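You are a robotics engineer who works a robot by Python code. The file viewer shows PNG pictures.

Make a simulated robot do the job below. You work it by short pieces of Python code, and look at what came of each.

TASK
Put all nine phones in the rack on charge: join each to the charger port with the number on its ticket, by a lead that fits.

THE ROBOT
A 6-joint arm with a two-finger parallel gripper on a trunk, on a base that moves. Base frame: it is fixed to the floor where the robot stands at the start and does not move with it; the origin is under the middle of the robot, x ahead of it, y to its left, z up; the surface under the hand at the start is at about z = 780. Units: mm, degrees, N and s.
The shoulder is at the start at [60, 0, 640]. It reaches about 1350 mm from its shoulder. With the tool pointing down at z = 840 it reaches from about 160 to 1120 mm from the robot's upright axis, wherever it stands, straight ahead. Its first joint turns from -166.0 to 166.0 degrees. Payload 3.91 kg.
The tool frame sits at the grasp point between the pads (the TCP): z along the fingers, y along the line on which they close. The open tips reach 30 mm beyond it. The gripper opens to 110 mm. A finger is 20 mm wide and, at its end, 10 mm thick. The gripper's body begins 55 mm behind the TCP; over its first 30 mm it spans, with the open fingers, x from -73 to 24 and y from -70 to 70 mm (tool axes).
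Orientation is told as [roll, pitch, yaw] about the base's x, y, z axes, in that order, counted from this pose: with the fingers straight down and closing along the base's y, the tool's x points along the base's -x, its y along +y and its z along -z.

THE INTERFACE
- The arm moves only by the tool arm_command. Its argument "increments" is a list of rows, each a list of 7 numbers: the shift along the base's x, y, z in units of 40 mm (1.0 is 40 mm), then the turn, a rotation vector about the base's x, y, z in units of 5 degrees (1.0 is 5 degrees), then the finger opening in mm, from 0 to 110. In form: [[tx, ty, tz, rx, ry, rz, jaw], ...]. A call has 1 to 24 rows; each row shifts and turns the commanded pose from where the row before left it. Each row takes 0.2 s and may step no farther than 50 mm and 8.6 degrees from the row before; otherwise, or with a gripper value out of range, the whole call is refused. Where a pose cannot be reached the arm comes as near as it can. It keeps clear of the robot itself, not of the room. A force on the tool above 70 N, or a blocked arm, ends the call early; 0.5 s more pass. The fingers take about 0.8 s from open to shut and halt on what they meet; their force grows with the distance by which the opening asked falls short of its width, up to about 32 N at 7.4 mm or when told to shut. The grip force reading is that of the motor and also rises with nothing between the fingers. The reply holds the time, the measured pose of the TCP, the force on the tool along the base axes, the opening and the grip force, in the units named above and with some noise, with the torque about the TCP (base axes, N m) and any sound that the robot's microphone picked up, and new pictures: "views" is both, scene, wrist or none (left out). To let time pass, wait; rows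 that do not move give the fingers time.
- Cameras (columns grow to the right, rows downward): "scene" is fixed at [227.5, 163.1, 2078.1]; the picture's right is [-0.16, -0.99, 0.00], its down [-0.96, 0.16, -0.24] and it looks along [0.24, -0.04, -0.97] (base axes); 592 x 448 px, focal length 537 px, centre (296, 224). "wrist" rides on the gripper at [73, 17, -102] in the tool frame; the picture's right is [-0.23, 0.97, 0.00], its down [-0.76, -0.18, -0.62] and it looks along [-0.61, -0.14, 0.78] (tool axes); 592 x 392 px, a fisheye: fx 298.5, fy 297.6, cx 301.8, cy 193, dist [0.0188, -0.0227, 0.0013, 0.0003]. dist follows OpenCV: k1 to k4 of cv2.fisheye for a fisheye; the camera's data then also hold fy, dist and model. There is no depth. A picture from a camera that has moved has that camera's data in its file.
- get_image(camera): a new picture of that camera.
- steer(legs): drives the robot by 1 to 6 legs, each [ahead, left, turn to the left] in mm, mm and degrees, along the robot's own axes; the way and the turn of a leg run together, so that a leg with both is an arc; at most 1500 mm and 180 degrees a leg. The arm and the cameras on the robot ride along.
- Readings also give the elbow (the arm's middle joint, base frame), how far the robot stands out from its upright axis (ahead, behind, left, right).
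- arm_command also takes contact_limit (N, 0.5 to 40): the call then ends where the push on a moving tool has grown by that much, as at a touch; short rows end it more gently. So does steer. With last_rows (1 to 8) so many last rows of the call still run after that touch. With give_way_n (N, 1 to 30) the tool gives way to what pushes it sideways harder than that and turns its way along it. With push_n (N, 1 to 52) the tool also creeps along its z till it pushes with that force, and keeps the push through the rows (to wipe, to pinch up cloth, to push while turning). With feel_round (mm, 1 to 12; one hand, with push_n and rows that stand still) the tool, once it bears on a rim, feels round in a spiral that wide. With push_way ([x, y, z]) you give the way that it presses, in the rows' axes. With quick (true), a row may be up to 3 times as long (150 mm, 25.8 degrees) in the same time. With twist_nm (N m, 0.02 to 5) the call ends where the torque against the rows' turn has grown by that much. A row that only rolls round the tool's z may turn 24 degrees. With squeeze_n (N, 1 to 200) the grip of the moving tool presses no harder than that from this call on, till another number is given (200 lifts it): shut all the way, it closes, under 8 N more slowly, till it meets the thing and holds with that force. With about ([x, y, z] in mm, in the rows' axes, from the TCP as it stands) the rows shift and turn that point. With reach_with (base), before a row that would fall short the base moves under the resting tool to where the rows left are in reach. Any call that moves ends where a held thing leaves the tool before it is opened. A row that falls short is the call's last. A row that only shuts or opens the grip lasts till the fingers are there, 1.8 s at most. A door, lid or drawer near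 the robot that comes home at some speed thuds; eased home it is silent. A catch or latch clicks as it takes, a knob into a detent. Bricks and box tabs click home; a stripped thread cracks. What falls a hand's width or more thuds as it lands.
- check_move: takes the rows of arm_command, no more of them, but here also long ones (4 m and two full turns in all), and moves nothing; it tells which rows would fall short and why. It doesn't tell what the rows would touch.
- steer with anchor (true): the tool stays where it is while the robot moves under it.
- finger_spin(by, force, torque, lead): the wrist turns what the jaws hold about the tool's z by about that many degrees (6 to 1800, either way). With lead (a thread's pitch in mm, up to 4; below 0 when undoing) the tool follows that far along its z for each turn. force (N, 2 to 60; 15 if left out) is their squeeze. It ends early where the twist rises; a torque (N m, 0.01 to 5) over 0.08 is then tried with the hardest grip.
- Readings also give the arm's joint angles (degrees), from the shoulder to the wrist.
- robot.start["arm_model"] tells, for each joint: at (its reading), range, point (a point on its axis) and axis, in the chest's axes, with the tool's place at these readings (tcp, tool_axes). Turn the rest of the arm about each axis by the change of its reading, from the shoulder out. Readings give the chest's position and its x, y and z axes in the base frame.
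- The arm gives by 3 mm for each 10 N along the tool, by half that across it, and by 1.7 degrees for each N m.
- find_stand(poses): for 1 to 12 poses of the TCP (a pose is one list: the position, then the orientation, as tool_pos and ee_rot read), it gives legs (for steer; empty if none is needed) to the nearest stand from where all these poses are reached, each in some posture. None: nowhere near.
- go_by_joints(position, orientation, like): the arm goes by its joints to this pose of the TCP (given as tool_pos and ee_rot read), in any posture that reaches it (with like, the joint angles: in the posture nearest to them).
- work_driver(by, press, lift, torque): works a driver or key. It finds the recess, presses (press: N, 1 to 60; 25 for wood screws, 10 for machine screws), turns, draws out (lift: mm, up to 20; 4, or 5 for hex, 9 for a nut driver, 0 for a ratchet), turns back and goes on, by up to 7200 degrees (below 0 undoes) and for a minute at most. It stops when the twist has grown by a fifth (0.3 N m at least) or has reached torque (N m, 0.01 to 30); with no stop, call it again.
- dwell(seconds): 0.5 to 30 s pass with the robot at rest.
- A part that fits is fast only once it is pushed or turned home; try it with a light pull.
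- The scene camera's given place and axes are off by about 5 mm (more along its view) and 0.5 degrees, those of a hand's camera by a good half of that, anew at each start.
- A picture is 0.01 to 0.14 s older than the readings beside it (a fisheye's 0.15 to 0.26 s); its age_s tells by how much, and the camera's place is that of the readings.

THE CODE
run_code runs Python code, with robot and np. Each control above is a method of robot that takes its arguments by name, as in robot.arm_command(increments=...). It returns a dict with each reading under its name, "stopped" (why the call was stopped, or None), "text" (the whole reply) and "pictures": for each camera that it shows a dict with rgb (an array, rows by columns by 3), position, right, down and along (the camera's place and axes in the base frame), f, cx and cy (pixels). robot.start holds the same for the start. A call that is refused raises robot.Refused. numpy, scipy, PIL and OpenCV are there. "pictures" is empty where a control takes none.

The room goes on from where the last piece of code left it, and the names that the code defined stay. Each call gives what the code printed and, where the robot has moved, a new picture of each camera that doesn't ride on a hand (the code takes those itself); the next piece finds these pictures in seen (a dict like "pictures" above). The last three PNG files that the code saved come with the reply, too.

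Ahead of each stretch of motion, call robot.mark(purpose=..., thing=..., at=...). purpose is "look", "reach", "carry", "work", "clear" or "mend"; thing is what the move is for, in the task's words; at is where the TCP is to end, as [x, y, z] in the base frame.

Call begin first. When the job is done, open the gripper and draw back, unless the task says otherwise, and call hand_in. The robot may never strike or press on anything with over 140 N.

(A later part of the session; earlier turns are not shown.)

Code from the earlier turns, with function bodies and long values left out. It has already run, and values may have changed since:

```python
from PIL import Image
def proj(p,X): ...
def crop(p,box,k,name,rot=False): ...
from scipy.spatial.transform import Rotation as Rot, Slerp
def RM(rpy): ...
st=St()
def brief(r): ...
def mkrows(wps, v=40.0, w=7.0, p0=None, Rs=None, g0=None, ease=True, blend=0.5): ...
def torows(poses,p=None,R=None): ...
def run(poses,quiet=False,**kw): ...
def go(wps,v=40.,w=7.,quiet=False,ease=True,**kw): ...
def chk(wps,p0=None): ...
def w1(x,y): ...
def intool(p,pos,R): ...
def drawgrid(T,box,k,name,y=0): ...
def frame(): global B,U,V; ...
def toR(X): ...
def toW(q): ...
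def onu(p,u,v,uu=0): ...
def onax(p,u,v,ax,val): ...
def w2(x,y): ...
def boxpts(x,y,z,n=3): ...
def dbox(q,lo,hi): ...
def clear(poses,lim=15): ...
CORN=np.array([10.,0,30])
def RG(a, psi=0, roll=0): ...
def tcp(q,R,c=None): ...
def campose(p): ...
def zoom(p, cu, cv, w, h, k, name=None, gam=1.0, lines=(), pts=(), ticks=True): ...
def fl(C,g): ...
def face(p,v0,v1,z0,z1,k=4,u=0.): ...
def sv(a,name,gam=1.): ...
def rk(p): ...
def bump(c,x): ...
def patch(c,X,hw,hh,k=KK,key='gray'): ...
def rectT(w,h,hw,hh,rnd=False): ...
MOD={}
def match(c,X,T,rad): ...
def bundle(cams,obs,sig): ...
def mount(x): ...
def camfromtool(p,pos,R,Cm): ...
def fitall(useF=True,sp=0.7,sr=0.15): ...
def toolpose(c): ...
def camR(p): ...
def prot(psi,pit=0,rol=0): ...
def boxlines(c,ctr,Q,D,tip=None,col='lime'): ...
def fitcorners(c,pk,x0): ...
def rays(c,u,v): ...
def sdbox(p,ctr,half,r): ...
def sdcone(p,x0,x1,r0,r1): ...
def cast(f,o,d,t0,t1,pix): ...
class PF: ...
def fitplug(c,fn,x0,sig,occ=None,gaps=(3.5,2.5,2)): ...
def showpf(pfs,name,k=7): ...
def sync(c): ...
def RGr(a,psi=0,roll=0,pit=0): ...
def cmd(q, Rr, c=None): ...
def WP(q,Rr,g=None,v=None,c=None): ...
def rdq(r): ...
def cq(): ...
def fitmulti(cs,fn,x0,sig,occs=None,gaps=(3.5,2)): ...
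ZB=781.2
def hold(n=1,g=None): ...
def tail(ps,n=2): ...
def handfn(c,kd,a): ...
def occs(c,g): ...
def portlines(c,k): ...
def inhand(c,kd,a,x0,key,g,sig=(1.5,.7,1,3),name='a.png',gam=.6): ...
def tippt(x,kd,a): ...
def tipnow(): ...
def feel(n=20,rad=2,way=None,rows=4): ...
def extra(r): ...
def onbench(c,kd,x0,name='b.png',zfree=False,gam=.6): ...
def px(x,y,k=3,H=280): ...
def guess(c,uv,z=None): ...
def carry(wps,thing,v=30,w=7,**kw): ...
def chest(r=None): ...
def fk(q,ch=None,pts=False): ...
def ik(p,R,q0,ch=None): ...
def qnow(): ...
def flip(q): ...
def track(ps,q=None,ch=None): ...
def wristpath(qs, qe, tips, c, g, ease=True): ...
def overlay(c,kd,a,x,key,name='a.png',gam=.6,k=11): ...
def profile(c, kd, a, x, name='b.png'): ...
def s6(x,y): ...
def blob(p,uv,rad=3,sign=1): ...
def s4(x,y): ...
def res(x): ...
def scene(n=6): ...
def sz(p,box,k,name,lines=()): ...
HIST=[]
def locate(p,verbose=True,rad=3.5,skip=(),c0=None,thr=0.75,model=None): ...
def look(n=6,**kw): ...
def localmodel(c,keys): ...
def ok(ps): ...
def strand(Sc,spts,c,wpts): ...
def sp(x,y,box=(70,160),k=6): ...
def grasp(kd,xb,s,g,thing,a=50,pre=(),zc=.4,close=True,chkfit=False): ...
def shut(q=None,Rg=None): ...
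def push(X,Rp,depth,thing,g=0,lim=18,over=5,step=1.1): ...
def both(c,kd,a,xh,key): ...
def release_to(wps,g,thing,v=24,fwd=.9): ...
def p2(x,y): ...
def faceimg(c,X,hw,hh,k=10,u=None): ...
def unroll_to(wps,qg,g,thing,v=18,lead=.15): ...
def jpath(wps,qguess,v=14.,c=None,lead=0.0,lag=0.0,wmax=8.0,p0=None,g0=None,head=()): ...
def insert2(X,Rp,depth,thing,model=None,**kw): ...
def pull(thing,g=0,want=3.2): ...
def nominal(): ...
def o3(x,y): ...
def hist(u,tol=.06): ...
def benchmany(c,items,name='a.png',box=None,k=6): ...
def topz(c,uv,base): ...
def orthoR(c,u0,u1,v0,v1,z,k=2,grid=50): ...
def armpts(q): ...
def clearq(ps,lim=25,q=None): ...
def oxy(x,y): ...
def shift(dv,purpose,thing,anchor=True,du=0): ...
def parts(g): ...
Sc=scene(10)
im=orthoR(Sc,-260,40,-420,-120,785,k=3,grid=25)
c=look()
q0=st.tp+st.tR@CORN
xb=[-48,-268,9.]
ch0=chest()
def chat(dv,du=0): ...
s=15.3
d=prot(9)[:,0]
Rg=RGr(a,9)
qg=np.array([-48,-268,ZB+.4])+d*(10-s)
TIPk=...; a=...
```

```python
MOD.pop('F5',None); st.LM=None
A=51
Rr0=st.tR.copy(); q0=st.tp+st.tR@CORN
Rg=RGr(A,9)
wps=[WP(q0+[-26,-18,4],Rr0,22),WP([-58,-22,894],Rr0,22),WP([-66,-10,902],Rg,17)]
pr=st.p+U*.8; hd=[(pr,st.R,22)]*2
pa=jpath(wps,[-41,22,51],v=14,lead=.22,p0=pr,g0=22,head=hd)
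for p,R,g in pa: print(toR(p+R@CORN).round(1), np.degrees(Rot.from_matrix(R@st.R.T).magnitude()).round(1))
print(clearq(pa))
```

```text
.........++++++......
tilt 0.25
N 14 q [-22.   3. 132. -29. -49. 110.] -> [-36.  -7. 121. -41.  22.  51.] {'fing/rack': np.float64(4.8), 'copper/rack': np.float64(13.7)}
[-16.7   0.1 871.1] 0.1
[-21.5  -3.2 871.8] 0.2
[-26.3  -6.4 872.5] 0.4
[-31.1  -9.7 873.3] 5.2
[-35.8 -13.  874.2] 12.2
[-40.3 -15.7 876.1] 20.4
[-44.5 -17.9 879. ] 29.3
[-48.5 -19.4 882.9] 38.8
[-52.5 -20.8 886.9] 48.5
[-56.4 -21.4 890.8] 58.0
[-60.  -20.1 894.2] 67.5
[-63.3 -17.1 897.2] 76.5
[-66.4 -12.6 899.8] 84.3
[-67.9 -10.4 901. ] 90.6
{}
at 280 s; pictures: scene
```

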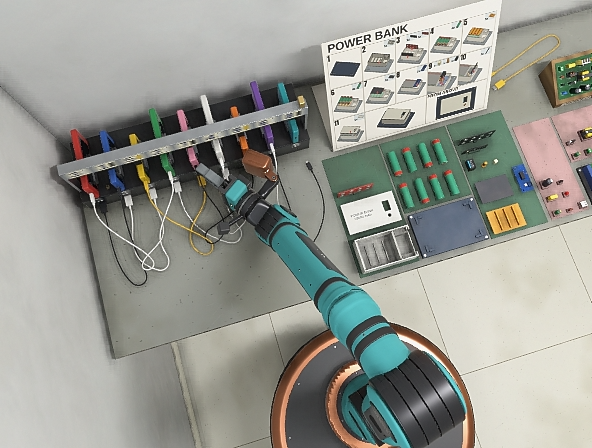

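```python
r=unroll_to(wps,[-41,22,51],22,'black lead in the pink phone',v=14,lead=.28)
c=look(); crop(c,(0,0,592,280),2,'a.png',True)
```

```text
.........++++++......
tilt 0.25
N 14 q [-22.   3. 132. -29. -49. 110.] -> [-36.  -7. 121. -41.  22.  51.] {'fing/rack': np.float64(4.8), 'copper/rack': np.float64(13.7)}
Traceback (most recent call last):
  File "code108", line 1, in <module>
    r=unroll_to(wps,[-41,22,51],22,'black lead in the pink phone',v=14,lead=.28)
  File "code57", line 24, in unroll_to
    r=run(tail(hd+pa)); extra(r); return r
  File "code4", line 40, in run
    r=robot.arm_command(increments=torows(ch),**kw); st.r=r
Refused: row 9 steps farther than a row can; nothing moved
at 280 s; pictures: scene
```

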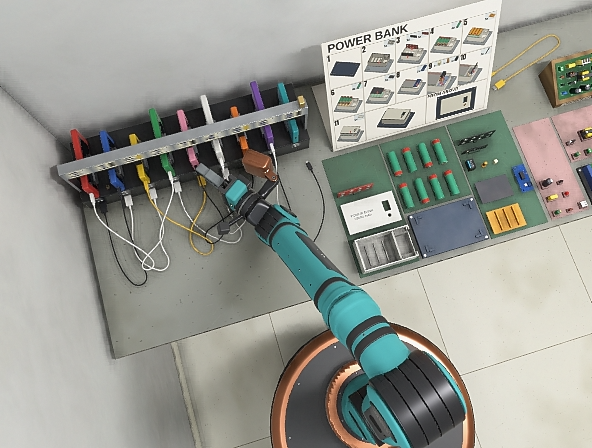

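```python
pa=jpath(wps,[-41,22,51],v=5.6,lead=.25,p0=pr,g0=22,head=hd)
rows=np.array(torows(hd+pa)); print(len(rows),(np.linalg.norm(rows[:,3:6],axis=1)*5).round(1))
assert len(rows)<=24 and np.linalg.norm(rows[:,3:6],axis=1).max()*5<8.5
robot.mark(purpose='clear',thing='black lead in the pink phone',at=pa[-1][0].tolist())
r=run(tail(hd+pa,min(2,24-len(rows)))); extra(r)
c=look(); crop(c,(0,0,592,280),2,'a.png',True)
```

```text
.........+++++.......
tilt 0.25
N 19 q [-22.   3. 132. -29. -49. 110.] -> [-36.  -7. 121. -41.  22.  51.] {'fing/rack': np.float64(4.2), 'copper/rack': np.float64(13.1)}
21 [0.  0.  0.1 0.1 0.1 0.1 1.  4.4 5.3 6.  6.5 7.  7.2 7.4 7.4 7.2 7.4 7.4 6.7 5.9 4.9]
t 285.4 pos [618.3, 295.6, 926.4] rot [-0.3, -50.6, 17.2] F [-0.1, -0.1, -0.6] T [0.04, 0.01, 0.02] gap 17.5 0.0 q [-36.0, -7.2, 0.0, 120.5, -40.9, 22.7, 50.9]  
  > mean force: [-0.23, 0.37, 0.28]
loc [ 0.01 -0.09  0.36  0.35 -0.18 -0.11] F7:0.2 A9:0.2 F9:0.0 D1:0.1 D4:0.0 D7:0.1 D8:0.1 D9:0.1
corner at [-67.88  -9.2  902.03] off [-0.   -1.16 -1.08] [-0.26  0.03  0.1 ]
at 285 s; pictures: scene, a.png
```

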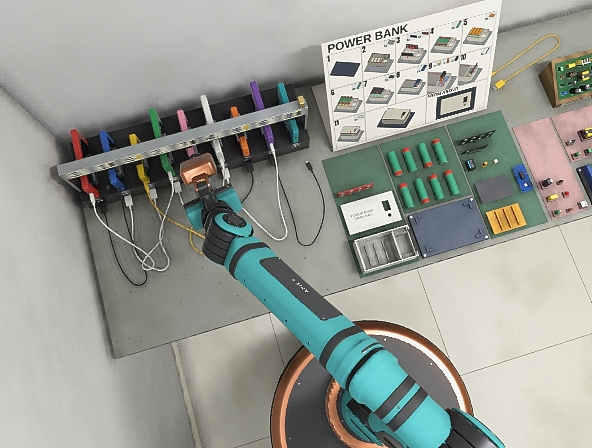

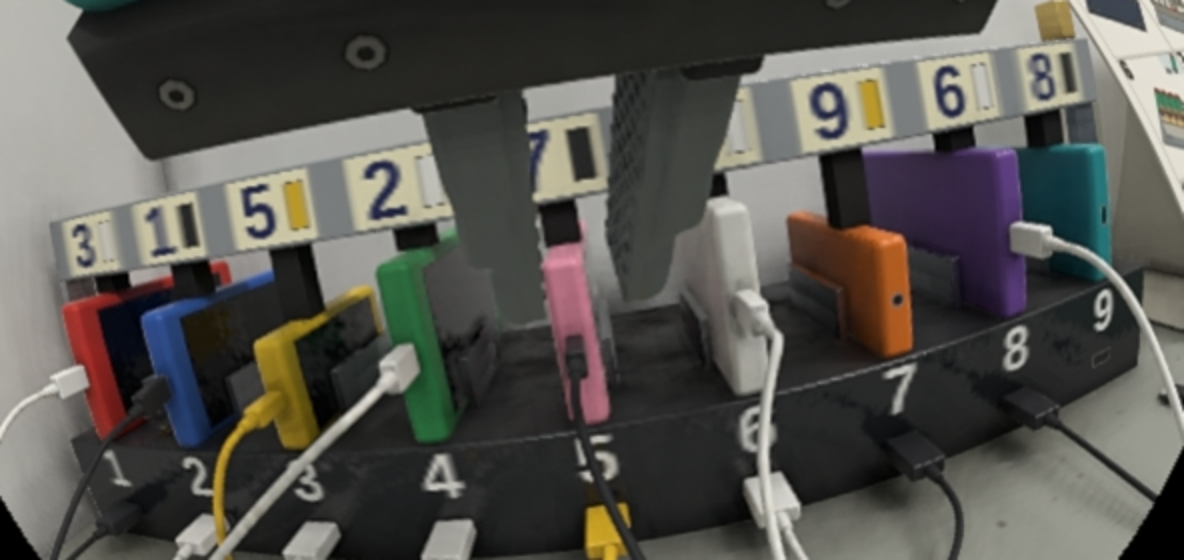

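```python
print(clear([(st.p+V*dv,st.R,17) for dv in np.arange(0,-281,-20)],30))
r=shift(-260,'reach','small plug of the right black lead',anchor=False)
c=look(); crop(c,(0,0,592,280),2,'a.png',True)
```

```text
{}
t 287.3 pos [652.1, 38.8, 927.5] rot [0.0, -50.6, 16.9] F [-0.3, -0.7, 0.3] T [-0.06, -0.02, -0.04] gap 17.5 0.0 q [-36.0, -7.2, 0.0, 120.6, -40.9, 22.6, 50.9]  
[38.9, -298.2, -0.1] [-738. -524.    0.]
loc [-0.71 -2.73  0.29  0.22 -0.01  0.1 ] F7:0.1 A9:0.2 F9:0.1 D4:0.1 D5:0.1 D6:0.2 D8:0.1 D9:0.2
corner at [ -68.73 -271.19  902.15] off [-0.15  2.28 -1.42] [-0.22  0.23 -0.2 ]
at 287 s; pictures: scene, a.png
```

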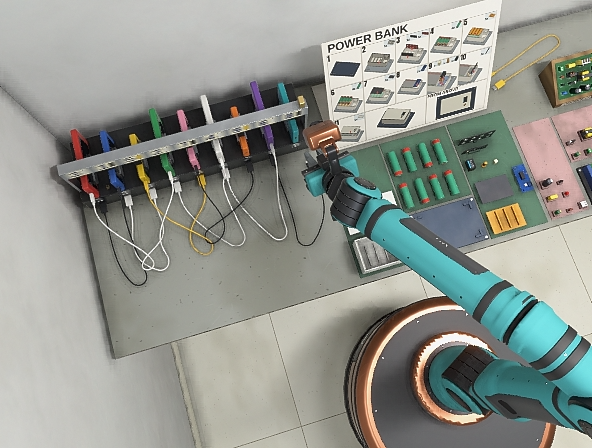

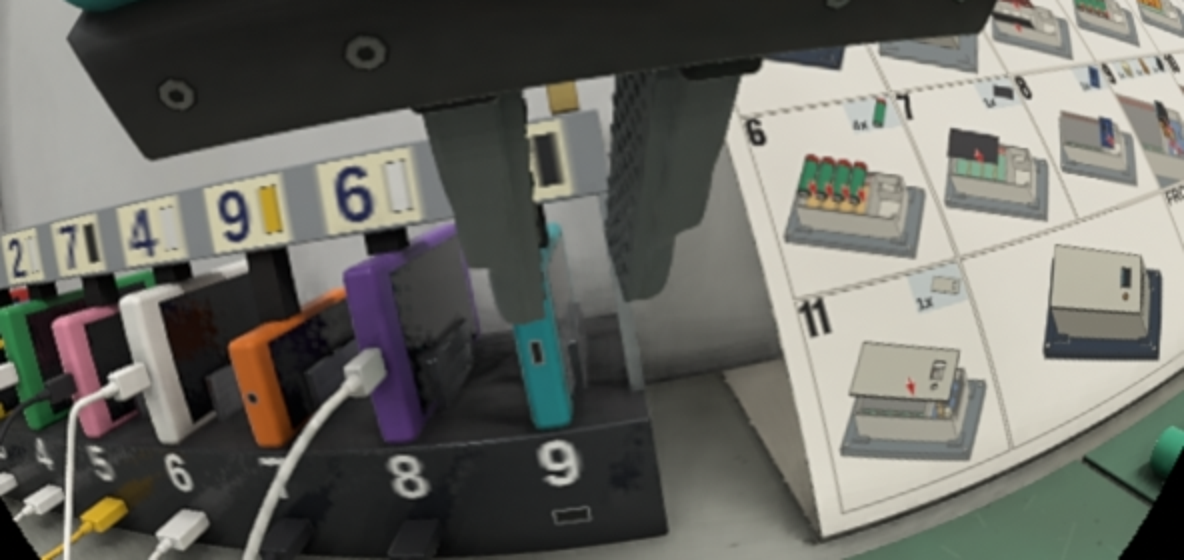

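```python
Rg=RGr(A,9)
ps=mkrows([WP([-57,-269.3,816],Rg,17)],v=26); print(clear(ps,20)); ok(ps)
robot.mark(purpose='reach',thing='small plug of the right black lead',at=cmd([-53.2,-268.8,781.6],Rg)[0].tolist())
r=run(tail(ps)); c=look(); crop(c,(0,0,592,280),2,'a.png',True)
uv=proj(c,np.array([-48,-268,ZB+6.5])); print(uv)
xs=benchmany(c,[('k',uv,9)],'b.png')
```

```text
{}
t 288.8 pos [663.0, 43.0, 840.8] rot [-0.3, -50.5, 16.6] F [-0.2, 0.9, -0.6] T [-0.02, 0.02, -0.01] gap 17.5 0.1 q [-35.8, -2.4, 0.0, 125.7, -63.2, 16.7, 74.6]  
loc [-0.1   0.04  0.72  0.16 -0.15  0.18] F7:0.1 D5:0.1 D7:0.2 D8:0.1
corner at [ -56.83 -266.56  816.11] off [-0.32 -0.46 -1.54] [-0.21  0.02 -0.03]
[286.69700697  77.41840636]
k [ -47.78 -268.5     9.8 ] rms 4.1
at 289 s; pictures: scene, a.png, b.png
```

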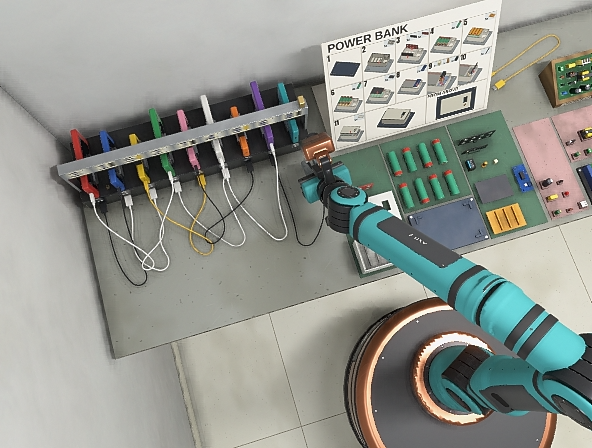

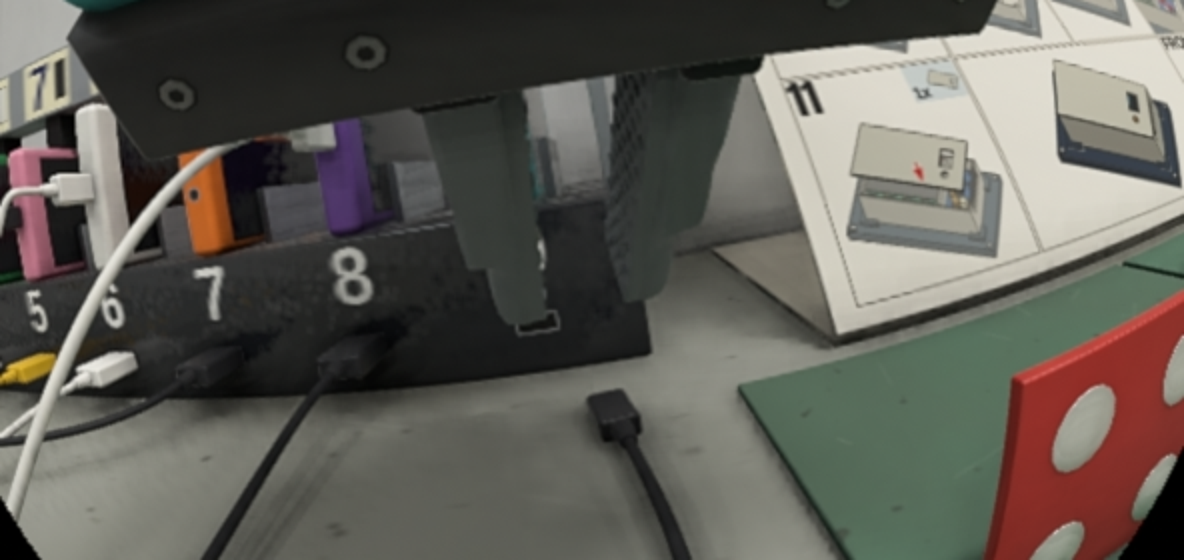

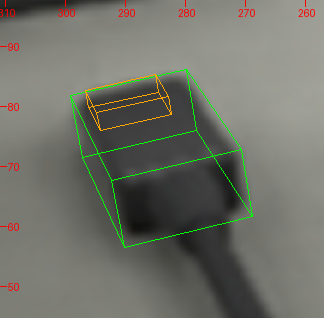

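```python
uv=p2(1015,378)
for v_ in(-308,-311,-314): print(onax(c,uv[0],uv[1],1,v_).round(1))
xb=xs[0]; d=prot(xb[2])[:,0]; q=np.array([xb[0],xb[1],ZB+.4])+d*(10-15.3); print(clear([(*cmd(q,RGr(A,xb[2])),17)],25))
```

```text
[-152.2 -308.   825.7]
[-148.6 -311.   823.5]
[-145.1 -314.   821.3]
{'fing/bench': np.float64(-1.2), 'body/plate': np.float64(9.3), 'cam/bench': np.float64(18.3), 'cam/lid': np.float64(18.7)}
at 289 s; pictures: none, as the robot has not moved
```

```python
c=grasp('k',xb,15.3,17,'small plug of the right black lead',a=A,close=False)
x2=benchmany(c,[('k',proj(c,np.array([xb[0],xb[1],ZB+6.5])),xb[2])],'b.png'); print(st.gq, st.tp+st.tR@CORN)
crop(c,(0,0,592,280),2,'a.png',True)
```

```text
{}
loc [ 0.33  0.12  0.58  0.06 -0.19 -0.17] D5:0.0 D6:0.1 D7:0.1 D8:0.1
corner at [ -54.65 -269.76  783.76] off [ 1.33 -0.1  -0.9 ] [-0.07  0.24  0.25]
k [ -49.91 -269.07    9.36] rms 5.3
[ -53.00543422 -269.4036327   781.6       ] [ -54.65300073 -269.76263093  783.76255066]
at 290 s; pictures: scene, b.png, a.png
```

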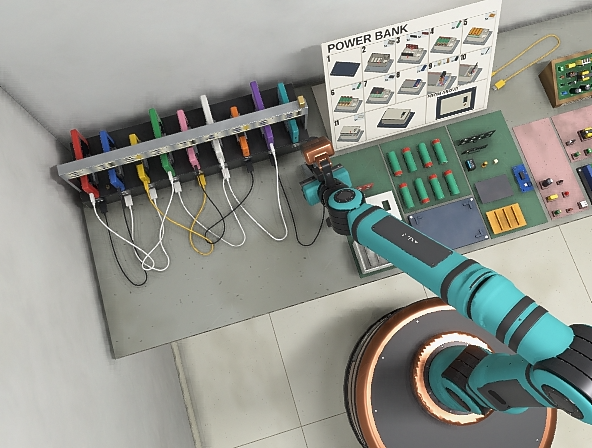

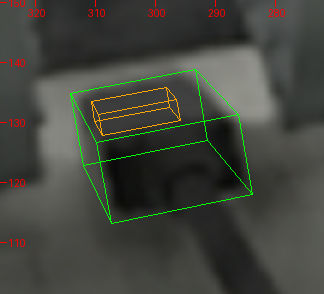

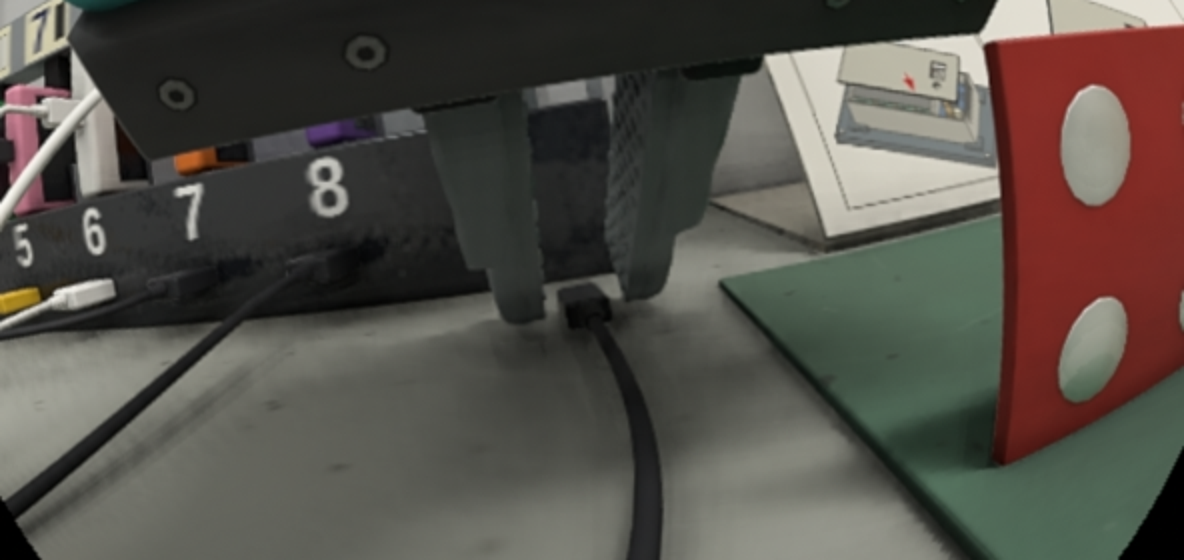

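```python
r=shut(np.array([-54.3,-269.7,781.6]),RGr(A,9.6))
c=look(); crop(c,(0,0,592,280),2,'a.png',True)
s=15.3; xh=[s-10,0,2.75,0]; TIP=tippt(xh,'k',A)
both(c,'k',A,xh,'F9')
```

```text
t 291.0 pos [667.6, 38.9, 807.7] rot [0.2, -51.0, 17.3] F [0.0, 0.5, 2.6] T [0.01, -0.02, 0.01] gap 9.6 32.0 q [-34.9, -0.5, 0.0, 127.8, -77.9, 13.8, 88.8]  
loc [-0.36  0.15  0.56  0.06 -0.19  0.16] D5:0.1 D6:0.1 D7:0.1 D8:0.1
corner at [ -52.32 -269.61  782.77] off [-0.66 -0.19 -2.07] [-0.31  0.54  0.07]
in hand [5.3  0.   2.75 0.  ] tip-port [-31.04 -18.5  -86.45] axis [0.985 0.17  0.006] wide [-0.17   0.985  0.003]
at 291 s; pictures: scene, a.png
```

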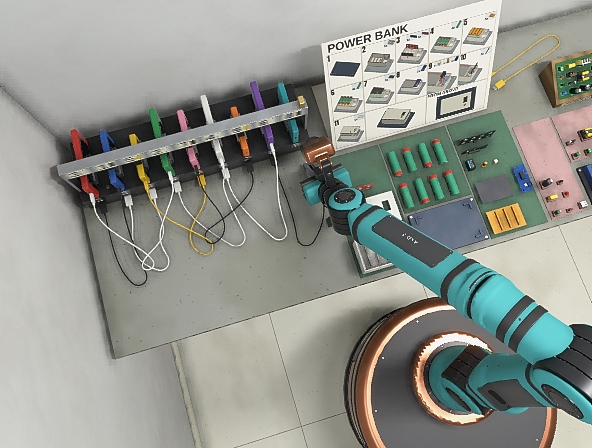

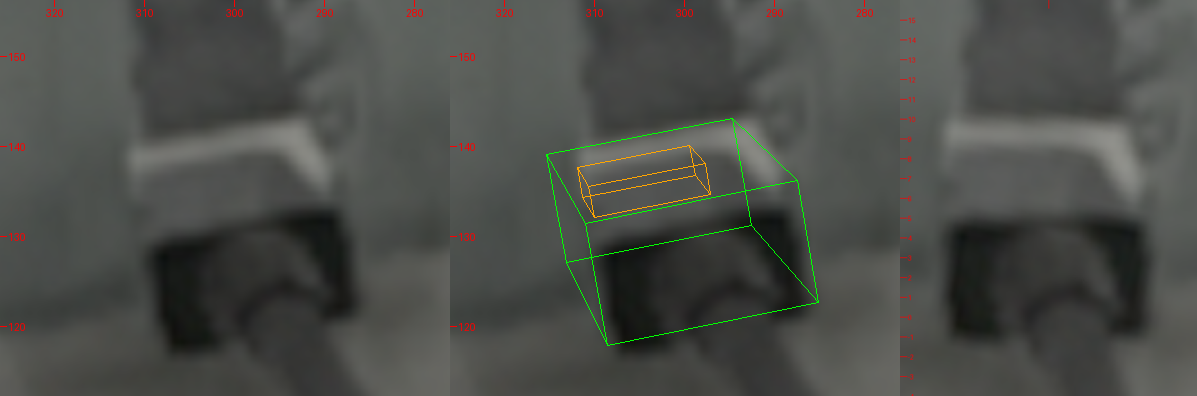

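```python
xh=[4.2,0,2.15,0]; TIP=tippt(xh,'k',A)
X=MOD['F9'][0]; Rp=RGr(A,0,-90); q0=st.tp+st.tR@CORN; Rr0=st.tR.copy()
wps=[WP(q0+[0,1,40],Rr0,0),WP([-50,-256,868],Rr0,0),WP(X+[-15,0,0],Rp,0,None,TIP)]
pa=jpath(wps,[-95,84,41],v=8,lead=.2)
rows=np.array(torows(pa)); print(len(rows),(np.linalg.norm(rows[:,3:6],axis=1)*5).round(1))
for p,R,g in pa: print(toR(p+R@CORN).round(1), np.degrees(Rot.from_matrix(R@st.R.T).magnitude()).round(1),(B.T@R@RM([0,-A,0]).T)[:,0].round(2))
print(clearq(pa)); print(track(pa)[-1].round())
```

```text
N 18 q [-35.  -0. 128. -77.  14.  88.] -> [-51.  15. 117. -95.  84.  42.] {'fing/bench': np.float64(2.5), 'body/plate': np.float64(12.2)}
18 [0.3 0.5 0.5 1.6 4.7 5.6 6.3 6.8 7.3 7.6 7.7 7.7 7.5 7.2 6.8 6.2 5.4 4.5]
[ -53.  -269.7  783.7] 0.3 [ 0.99  0.17 -0.  ]
[ -53.  -269.6  789.8] 0.8 [0.99 0.17 0.01]
[ -53.  -269.4  795.8] 1.3 [0.99 0.17 0.02]
[ -53.  -269.3  801.9] 2.1 [0.98 0.17 0.03]
[ -53.  -269.1  808. ] 6.2 [0.98 0.18 0.04]
[ -53.  -268.9  814.1] 11.6 [0.98 0.19 0.04]
[ -52.9 -268.3  820.1] 17.8 [0.98 0.2  0.04]
[ -52.7 -267.2  826.1] 24.6 [0.98 0.21 0.04]
[ -52.4 -265.7  831.9] 31.8 [0.98 0.21 0.04]
[ -52.1 -264.   837.8] 39.3 [0.98 0.21 0.03]
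[ -51.8 -262.4  843.7] 46.9 [0.98 0.21 0.02]
[ -51.5 -260.8  849.5] 54.5 [0.98 0.19 0.01]
[ -51.2 -259.1  855.4] 61.8 [ 0.99  0.17 -0.  ]
[ -50.5 -257.4  860.9] 68.8 [ 0.99  0.14 -0.01]
[ -48.1 -255.5  865. ] 75.4 [ 0.99  0.11 -0.01]
[ -44.2 -253.4  867.7] 81.3 [ 1.    0.07 -0.01]
[ -38.8 -251.   869.3] 86.4 [ 1.    0.03 -0.01]
[ -36.2 -249.8  870. ] 90.6 [ 1.    0.   -0.01]
{}
[-51.  15. 117. -95.  84.  42.]
at 291 s; pictures: scene
```

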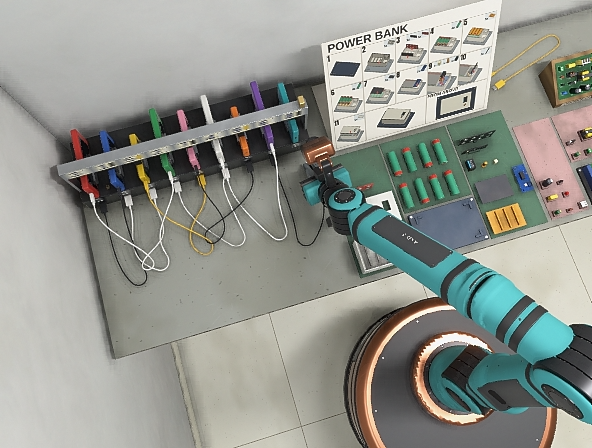

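```python
robot.mark(purpose='carry',thing='small plug of the black lead to the teal phone',at=wps[-1][0].tolist())
r=run(tail(pa)); extra(r)
c=look(); crop(c,(0,0,592,392),2,'c.png',True)
both(c,'k',A,xh,'F9')
```

```text
t 295.2 pos [678.2, 90.5, 869.7] rot [-89.6, 0.4, 58.9] F [-1.0, 0.2, 0.2] T [0.01, 0.0, 0.02] gap 9.6 31.9 q [-50.9, 14.5, 0.0, 117.0, -95.2, 83.7, 41.4]  
  > mean force: [0.22, 0.1, -0.25]
loc [ 0.38  0.44  0.37 -0.01 -0.15  0.16] A9:0.1 D9:0.1
corner at [ -35.48 -248.47  869.69] off [-0.67 -1.37  0.34] [-0.15  0.08 -0.47]
in hand [4.2  0.   2.15 0.  ] tip-port [-15.01   1.37  -2.58] axis [ 1.     0.01  -0.008] wide [-0.008 -0.003 -1.   ]
at 295 s; pictures: scene, c.png, a.png
```

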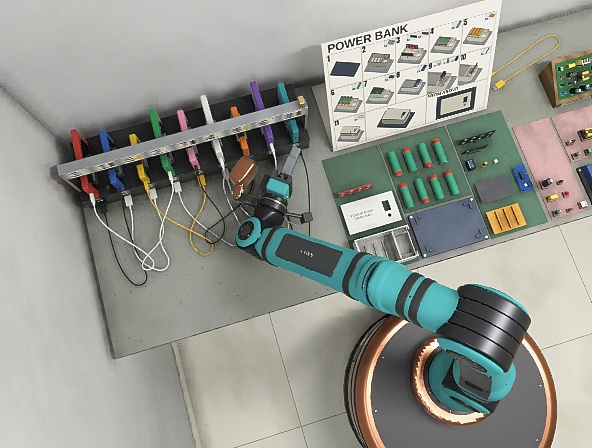

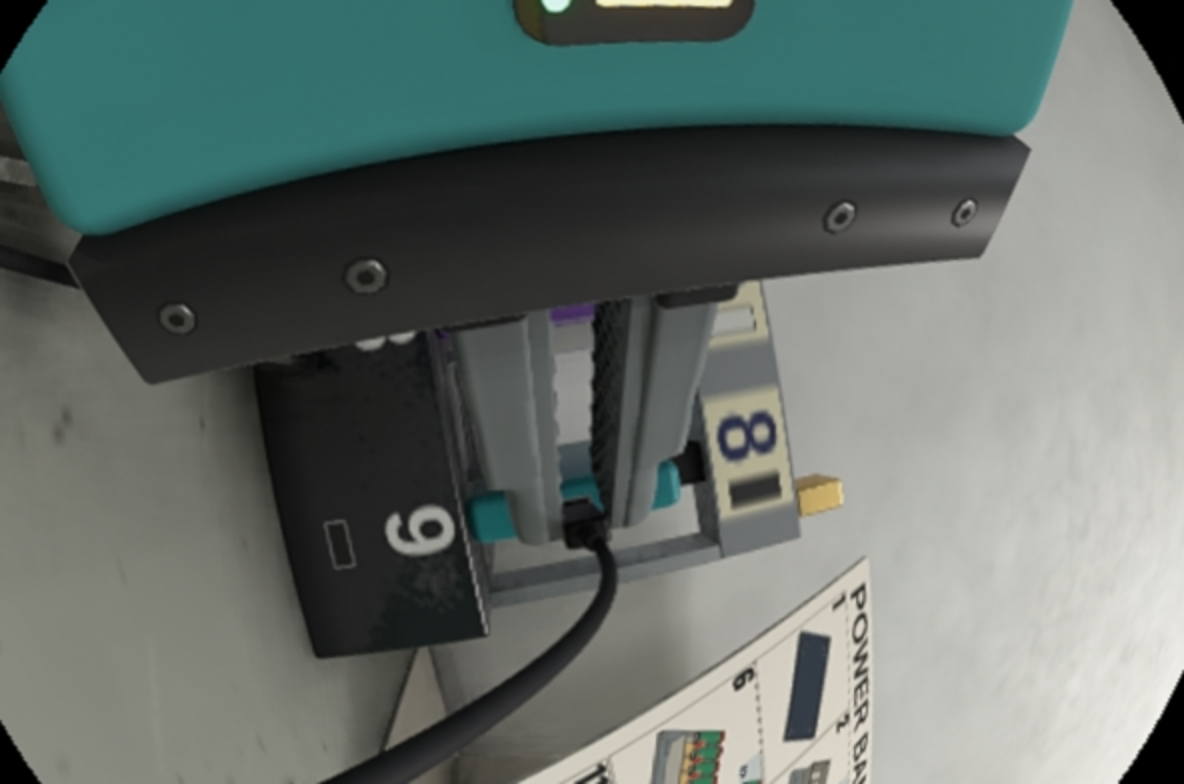

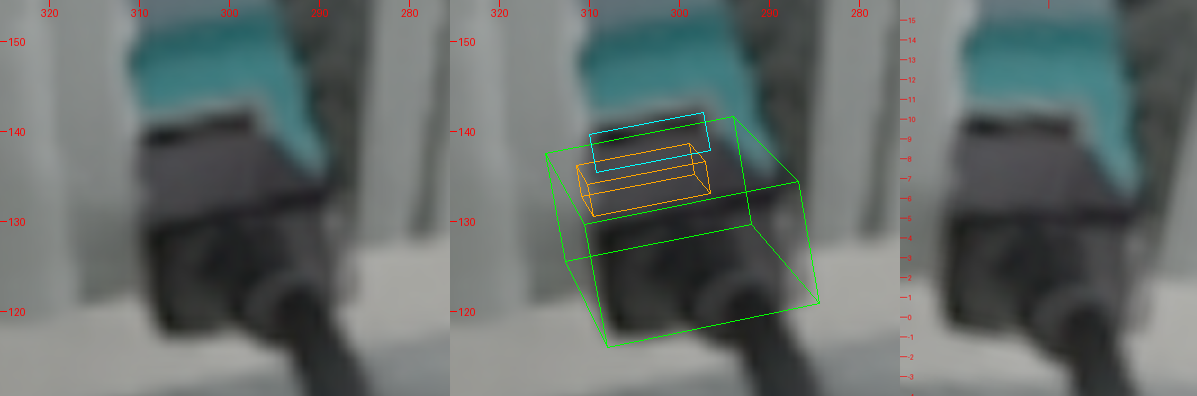

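```python
for i,h in list(enumerate(HIST))[-16:]:
    p,R=toolpose(h); print(i,(p+R@CORN).round(2),(R[:,1]).round(2))
```

```text
74 [ -17.88 -123.36  796.9 ] [ 0.  1. -0.]
75 [ -16.96 -123.4   796.68] [ 0.  1. -0.]
76 [-168.68 -130.62  841.48] [ 0.82  0.58 -0.  ]
77 [-291.56 -149.49  811.68] [ 0.94 -0.35 -0.  ]
78 [-295.5  -156.76  783.18] [ 0.92 -0.4  -0.  ]
79 [-38.75   4.11 872.74] [-0.01  0.    1.  ]
80 [-25.67   3.5  871.96] [0. 0. 1.]
81 [-14.02   1.59 871.96] [-0.  0.  1.]
82 [-14.12   1.7  872.03] [-0.  0.  1.]
83 [-13.32   1.95 871.8 ] [0. 0. 1.]
84 [-67.88  -9.2  902.03] [-0.16  0.99  0.  ]
85 [ -68.73 -271.19  902.15] [-0.16  0.99  0.  ]
86 [ -56.83 -266.56  816.11] [-0.15  0.99  0.  ]
87 [ -54.65 -269.76  783.76] [-0.17  0.99 -0.  ]
88 [ -52.32 -269.61  782.77] [-0.17  0.99  0.  ]
89 [ -35.48 -248.47  869.69] [-0.01 -0.   -1.  ]
at 295 s; pictures: none, as the robot has not moved
```

```python
ims=[]
for i,a_,x_ in((79,53,[5.3,0,2.75,0]),(80,53,[5.3,0,2.75,0]),(81,53,[5.3,0,2.75,0]),(88,51,[5.3,0,2.75,0]),(89,51,[5.3,0,2.75,0])):
    profile(HIST[i],'k',a_,x_,'b.png'); ims.append(Image.open('b.png').copy())
im=Image.new('RGB',(sum(i.width for i in ims),ims[0].height)); x=0
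for i in ims: im.paste(i,(x,0)); x+=i.width
im.resize((im.width*2//3,im.height*2//3)).save('a.png'); import os; os.remove('b.png')
for a_ in(53,51):
    fn,Lv,q=handfn(c,'k',a_); cam=(c['position']-q)@Lv; print(a_,cam.round(1))
    for up in(2.75,2.0):
        t=np.array([15.3,0,up+3.25]); k=(-4.7-cam[0])/(t[0]-cam[0]); print(up,(cam+k*(t-cam))[2].round(2))
```

```text
53 [-138.1   15.2   30.5]
2.75 9.19
2.0 8.54
51 [-137.    15.2   35.3]
2.75 9.85
2.0 9.2
at 295 s; pictures: a.png
```

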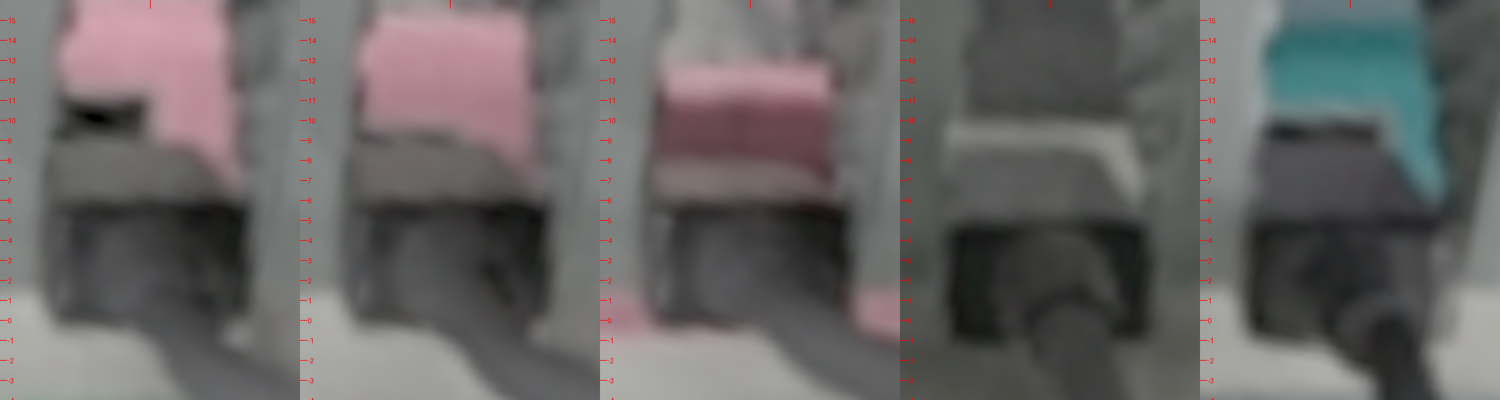

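```python
xh=[5.3,0,1.75,-1.0]; TIP=tippt(xh,'k',A); Rp=RGr(A,1,-90); X=np.array([-.3,-247.1,872.1])
st.LM=localmodel(c,['T9','D9','A9'])
robot.mark(purpose='work',thing='small black plug into the teal phone',at=cmd(X+[6,0,0],Rp,TIP)[0].tolist())
r=run(tail(mkrows([WP(X+[-4.5,0,0],Rp,0,5,TIP)],w=1.5)),quiet=True)
c=look(model=st.LM); print('tip-port',(tipnow()-X).round(2)); both(c,'k',A,xh,'F9')
```

```text
loc [-0.15  0.07  0.76 -0.2  -0.22  0.03] T9:0.0 D9:0.0 A9:0.0
corner at [ -26.53 -250.07  873.18] off [-0.22 -0.24 -0.74] [0.26 0.   0.06]
tip-port [-4.94 -1.32  1.04]
in hand [ 5.3   0.    1.75 -1.  ] tip-port [-4.94 -0.92  1.04] axis [ 1.    -0.009 -0.001] wide [-0.001 -0.007 -1.   ]
at 296 s; pictures: scene, a.png
```

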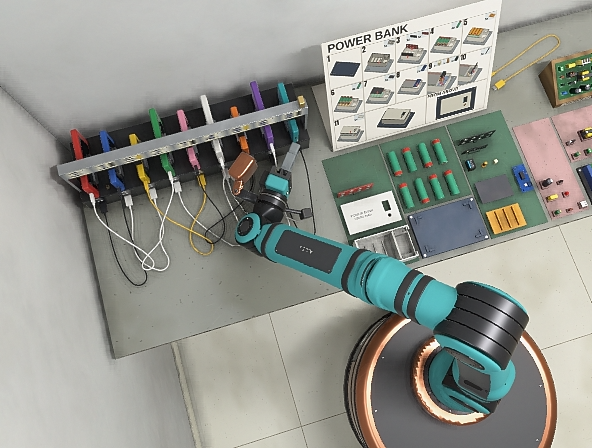

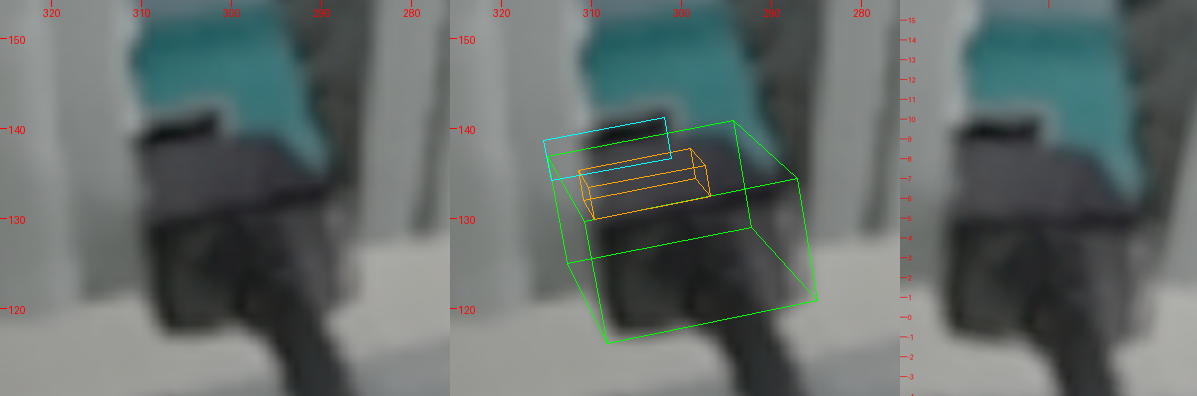

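```python
r=run(tail(mkrows([WP(X+[-2.2,0,0],Rp,0,3,TIP)],w=1.5)),quiet=True)
c=look(model=st.LM); print('tip-port',(tipnow()-X).round(2)); both(c,'k',A,xh,'F9'); brief(r)
```

```text
loc [ 0.25 -0.59  1.85 -0.17 -0.25 -0.13] T9:0.0 D9:0.0 A9:0.0
corner at [ -23.48 -248.83  871.98] off [-0.51 -0.35 -0.62] [0.24 0.02 0.19]
tip-port [-1.9   0.06 -0.11]
in hand [ 5.3   0.    1.75 -1.  ] tip-port [-1.9   0.46 -0.11] axis [ 1.    -0.002  0.   ] wide [ 0.  0. -1.]
t 297.1 pos [690.3, 92.9, 871.4] rot [-89.8, 0.0, 59.5] F [0.3, -0.5, -0.2] T [-0.02, 0.0, 0.0] gap 9.6 32.1 q [-50.2, 15.1, 0.0, 116.1, -96.1, 82.8, 41.7]
at 297 s; pictures: scene, a.png
```

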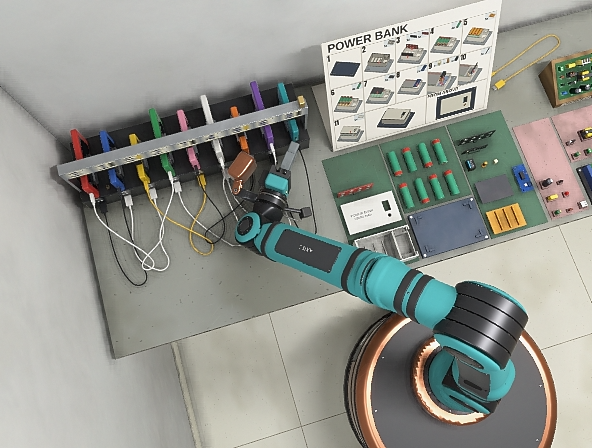

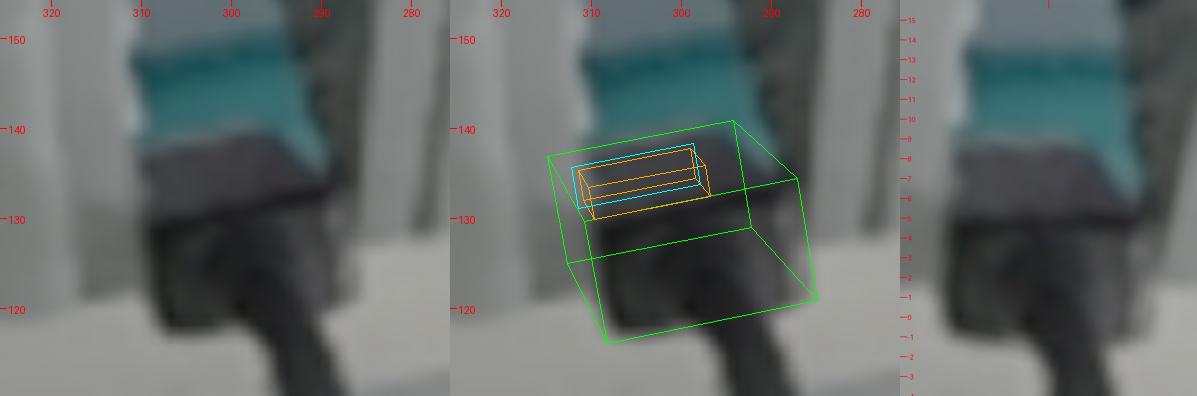

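```python
r=push(X,Rp,6.0,'small black plug into the teal phone')
c=look(model=st.LM); print('tip-port',(tipnow()-X).round(2)); both(c,'k',A,xh,'F9')
```

```text
13 {'fing/rack': np.float64(3.8), 'copper/rack': np.float64(9.3)}
t 300.0 pos [697.9, 94.1, 869.4] rot [-89.8, 0.1, 61.0] F [-14.7, -7.4, 0.8] T [-0.01, 0.01, 0.67] gap 9.6 32.0 q [-49.5, 15.3, 0.0, 115.9, -97.5, 81.3, 41.8]  
  > heard: snap
loc [-0.04  0.22  1.   -0.18 -0.28  0.07] T9:0.0 D9:0.1 A9:0.0
corner at [ -15.2  -248.84  872.17] off [ 4.92 -0.45 -0.69] [ 0.27  0.01 -1.28]
tip-port [6.31 0.64 0.06]
in hand [ 5.3   0.    1.75 -1.  ] tip-port [6.31 1.04 0.06] axis [ 1.     0.026 -0.   ] wide [-0. -0. -1.]
at 300 s; pictures: scene, a.png
```

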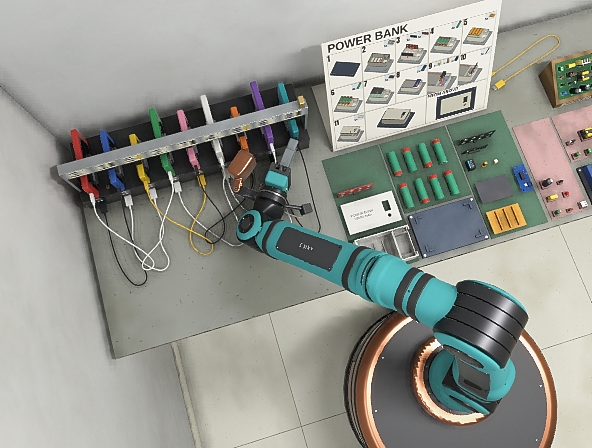

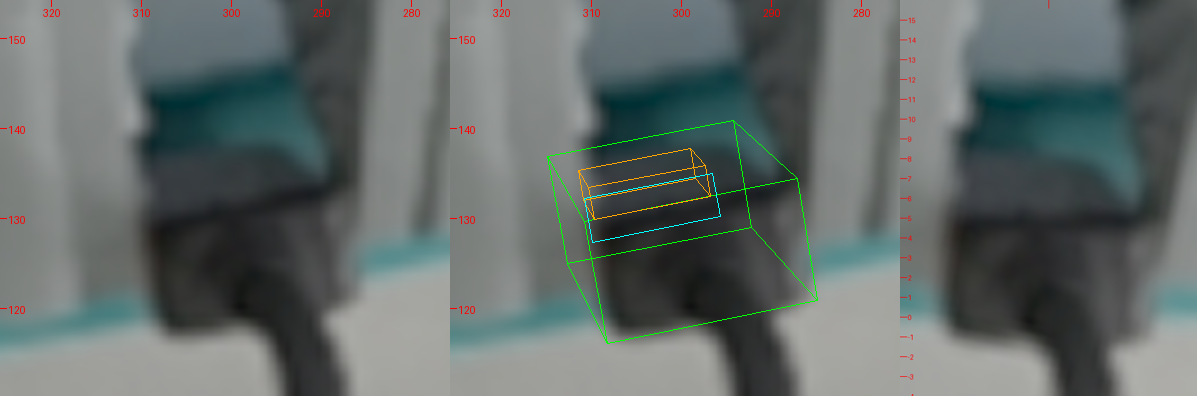

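```python
print(pull('small black plug in the teal phone'))
c=HIST[-1]; crop(c,(0,0,592,392),2,'c.png',True)
Sc=scene(16)
orthoR(Sc,-200,200,-1120,-680,785,k=3,grid=25).save('a.png')
sz(Sc,(460,10,592,130),8,'b.png')
```

```text
corner at [ -14.27 -248.73  872.02] off [-2.83 -0.57 -0.54] [ 0.29  0.02 -1.55]
pull [ 2.3  0.6 -0.4] moved 0.93 of 6.8 []
True
at 301 s; pictures: scene, c.png, a.png, b.png
```

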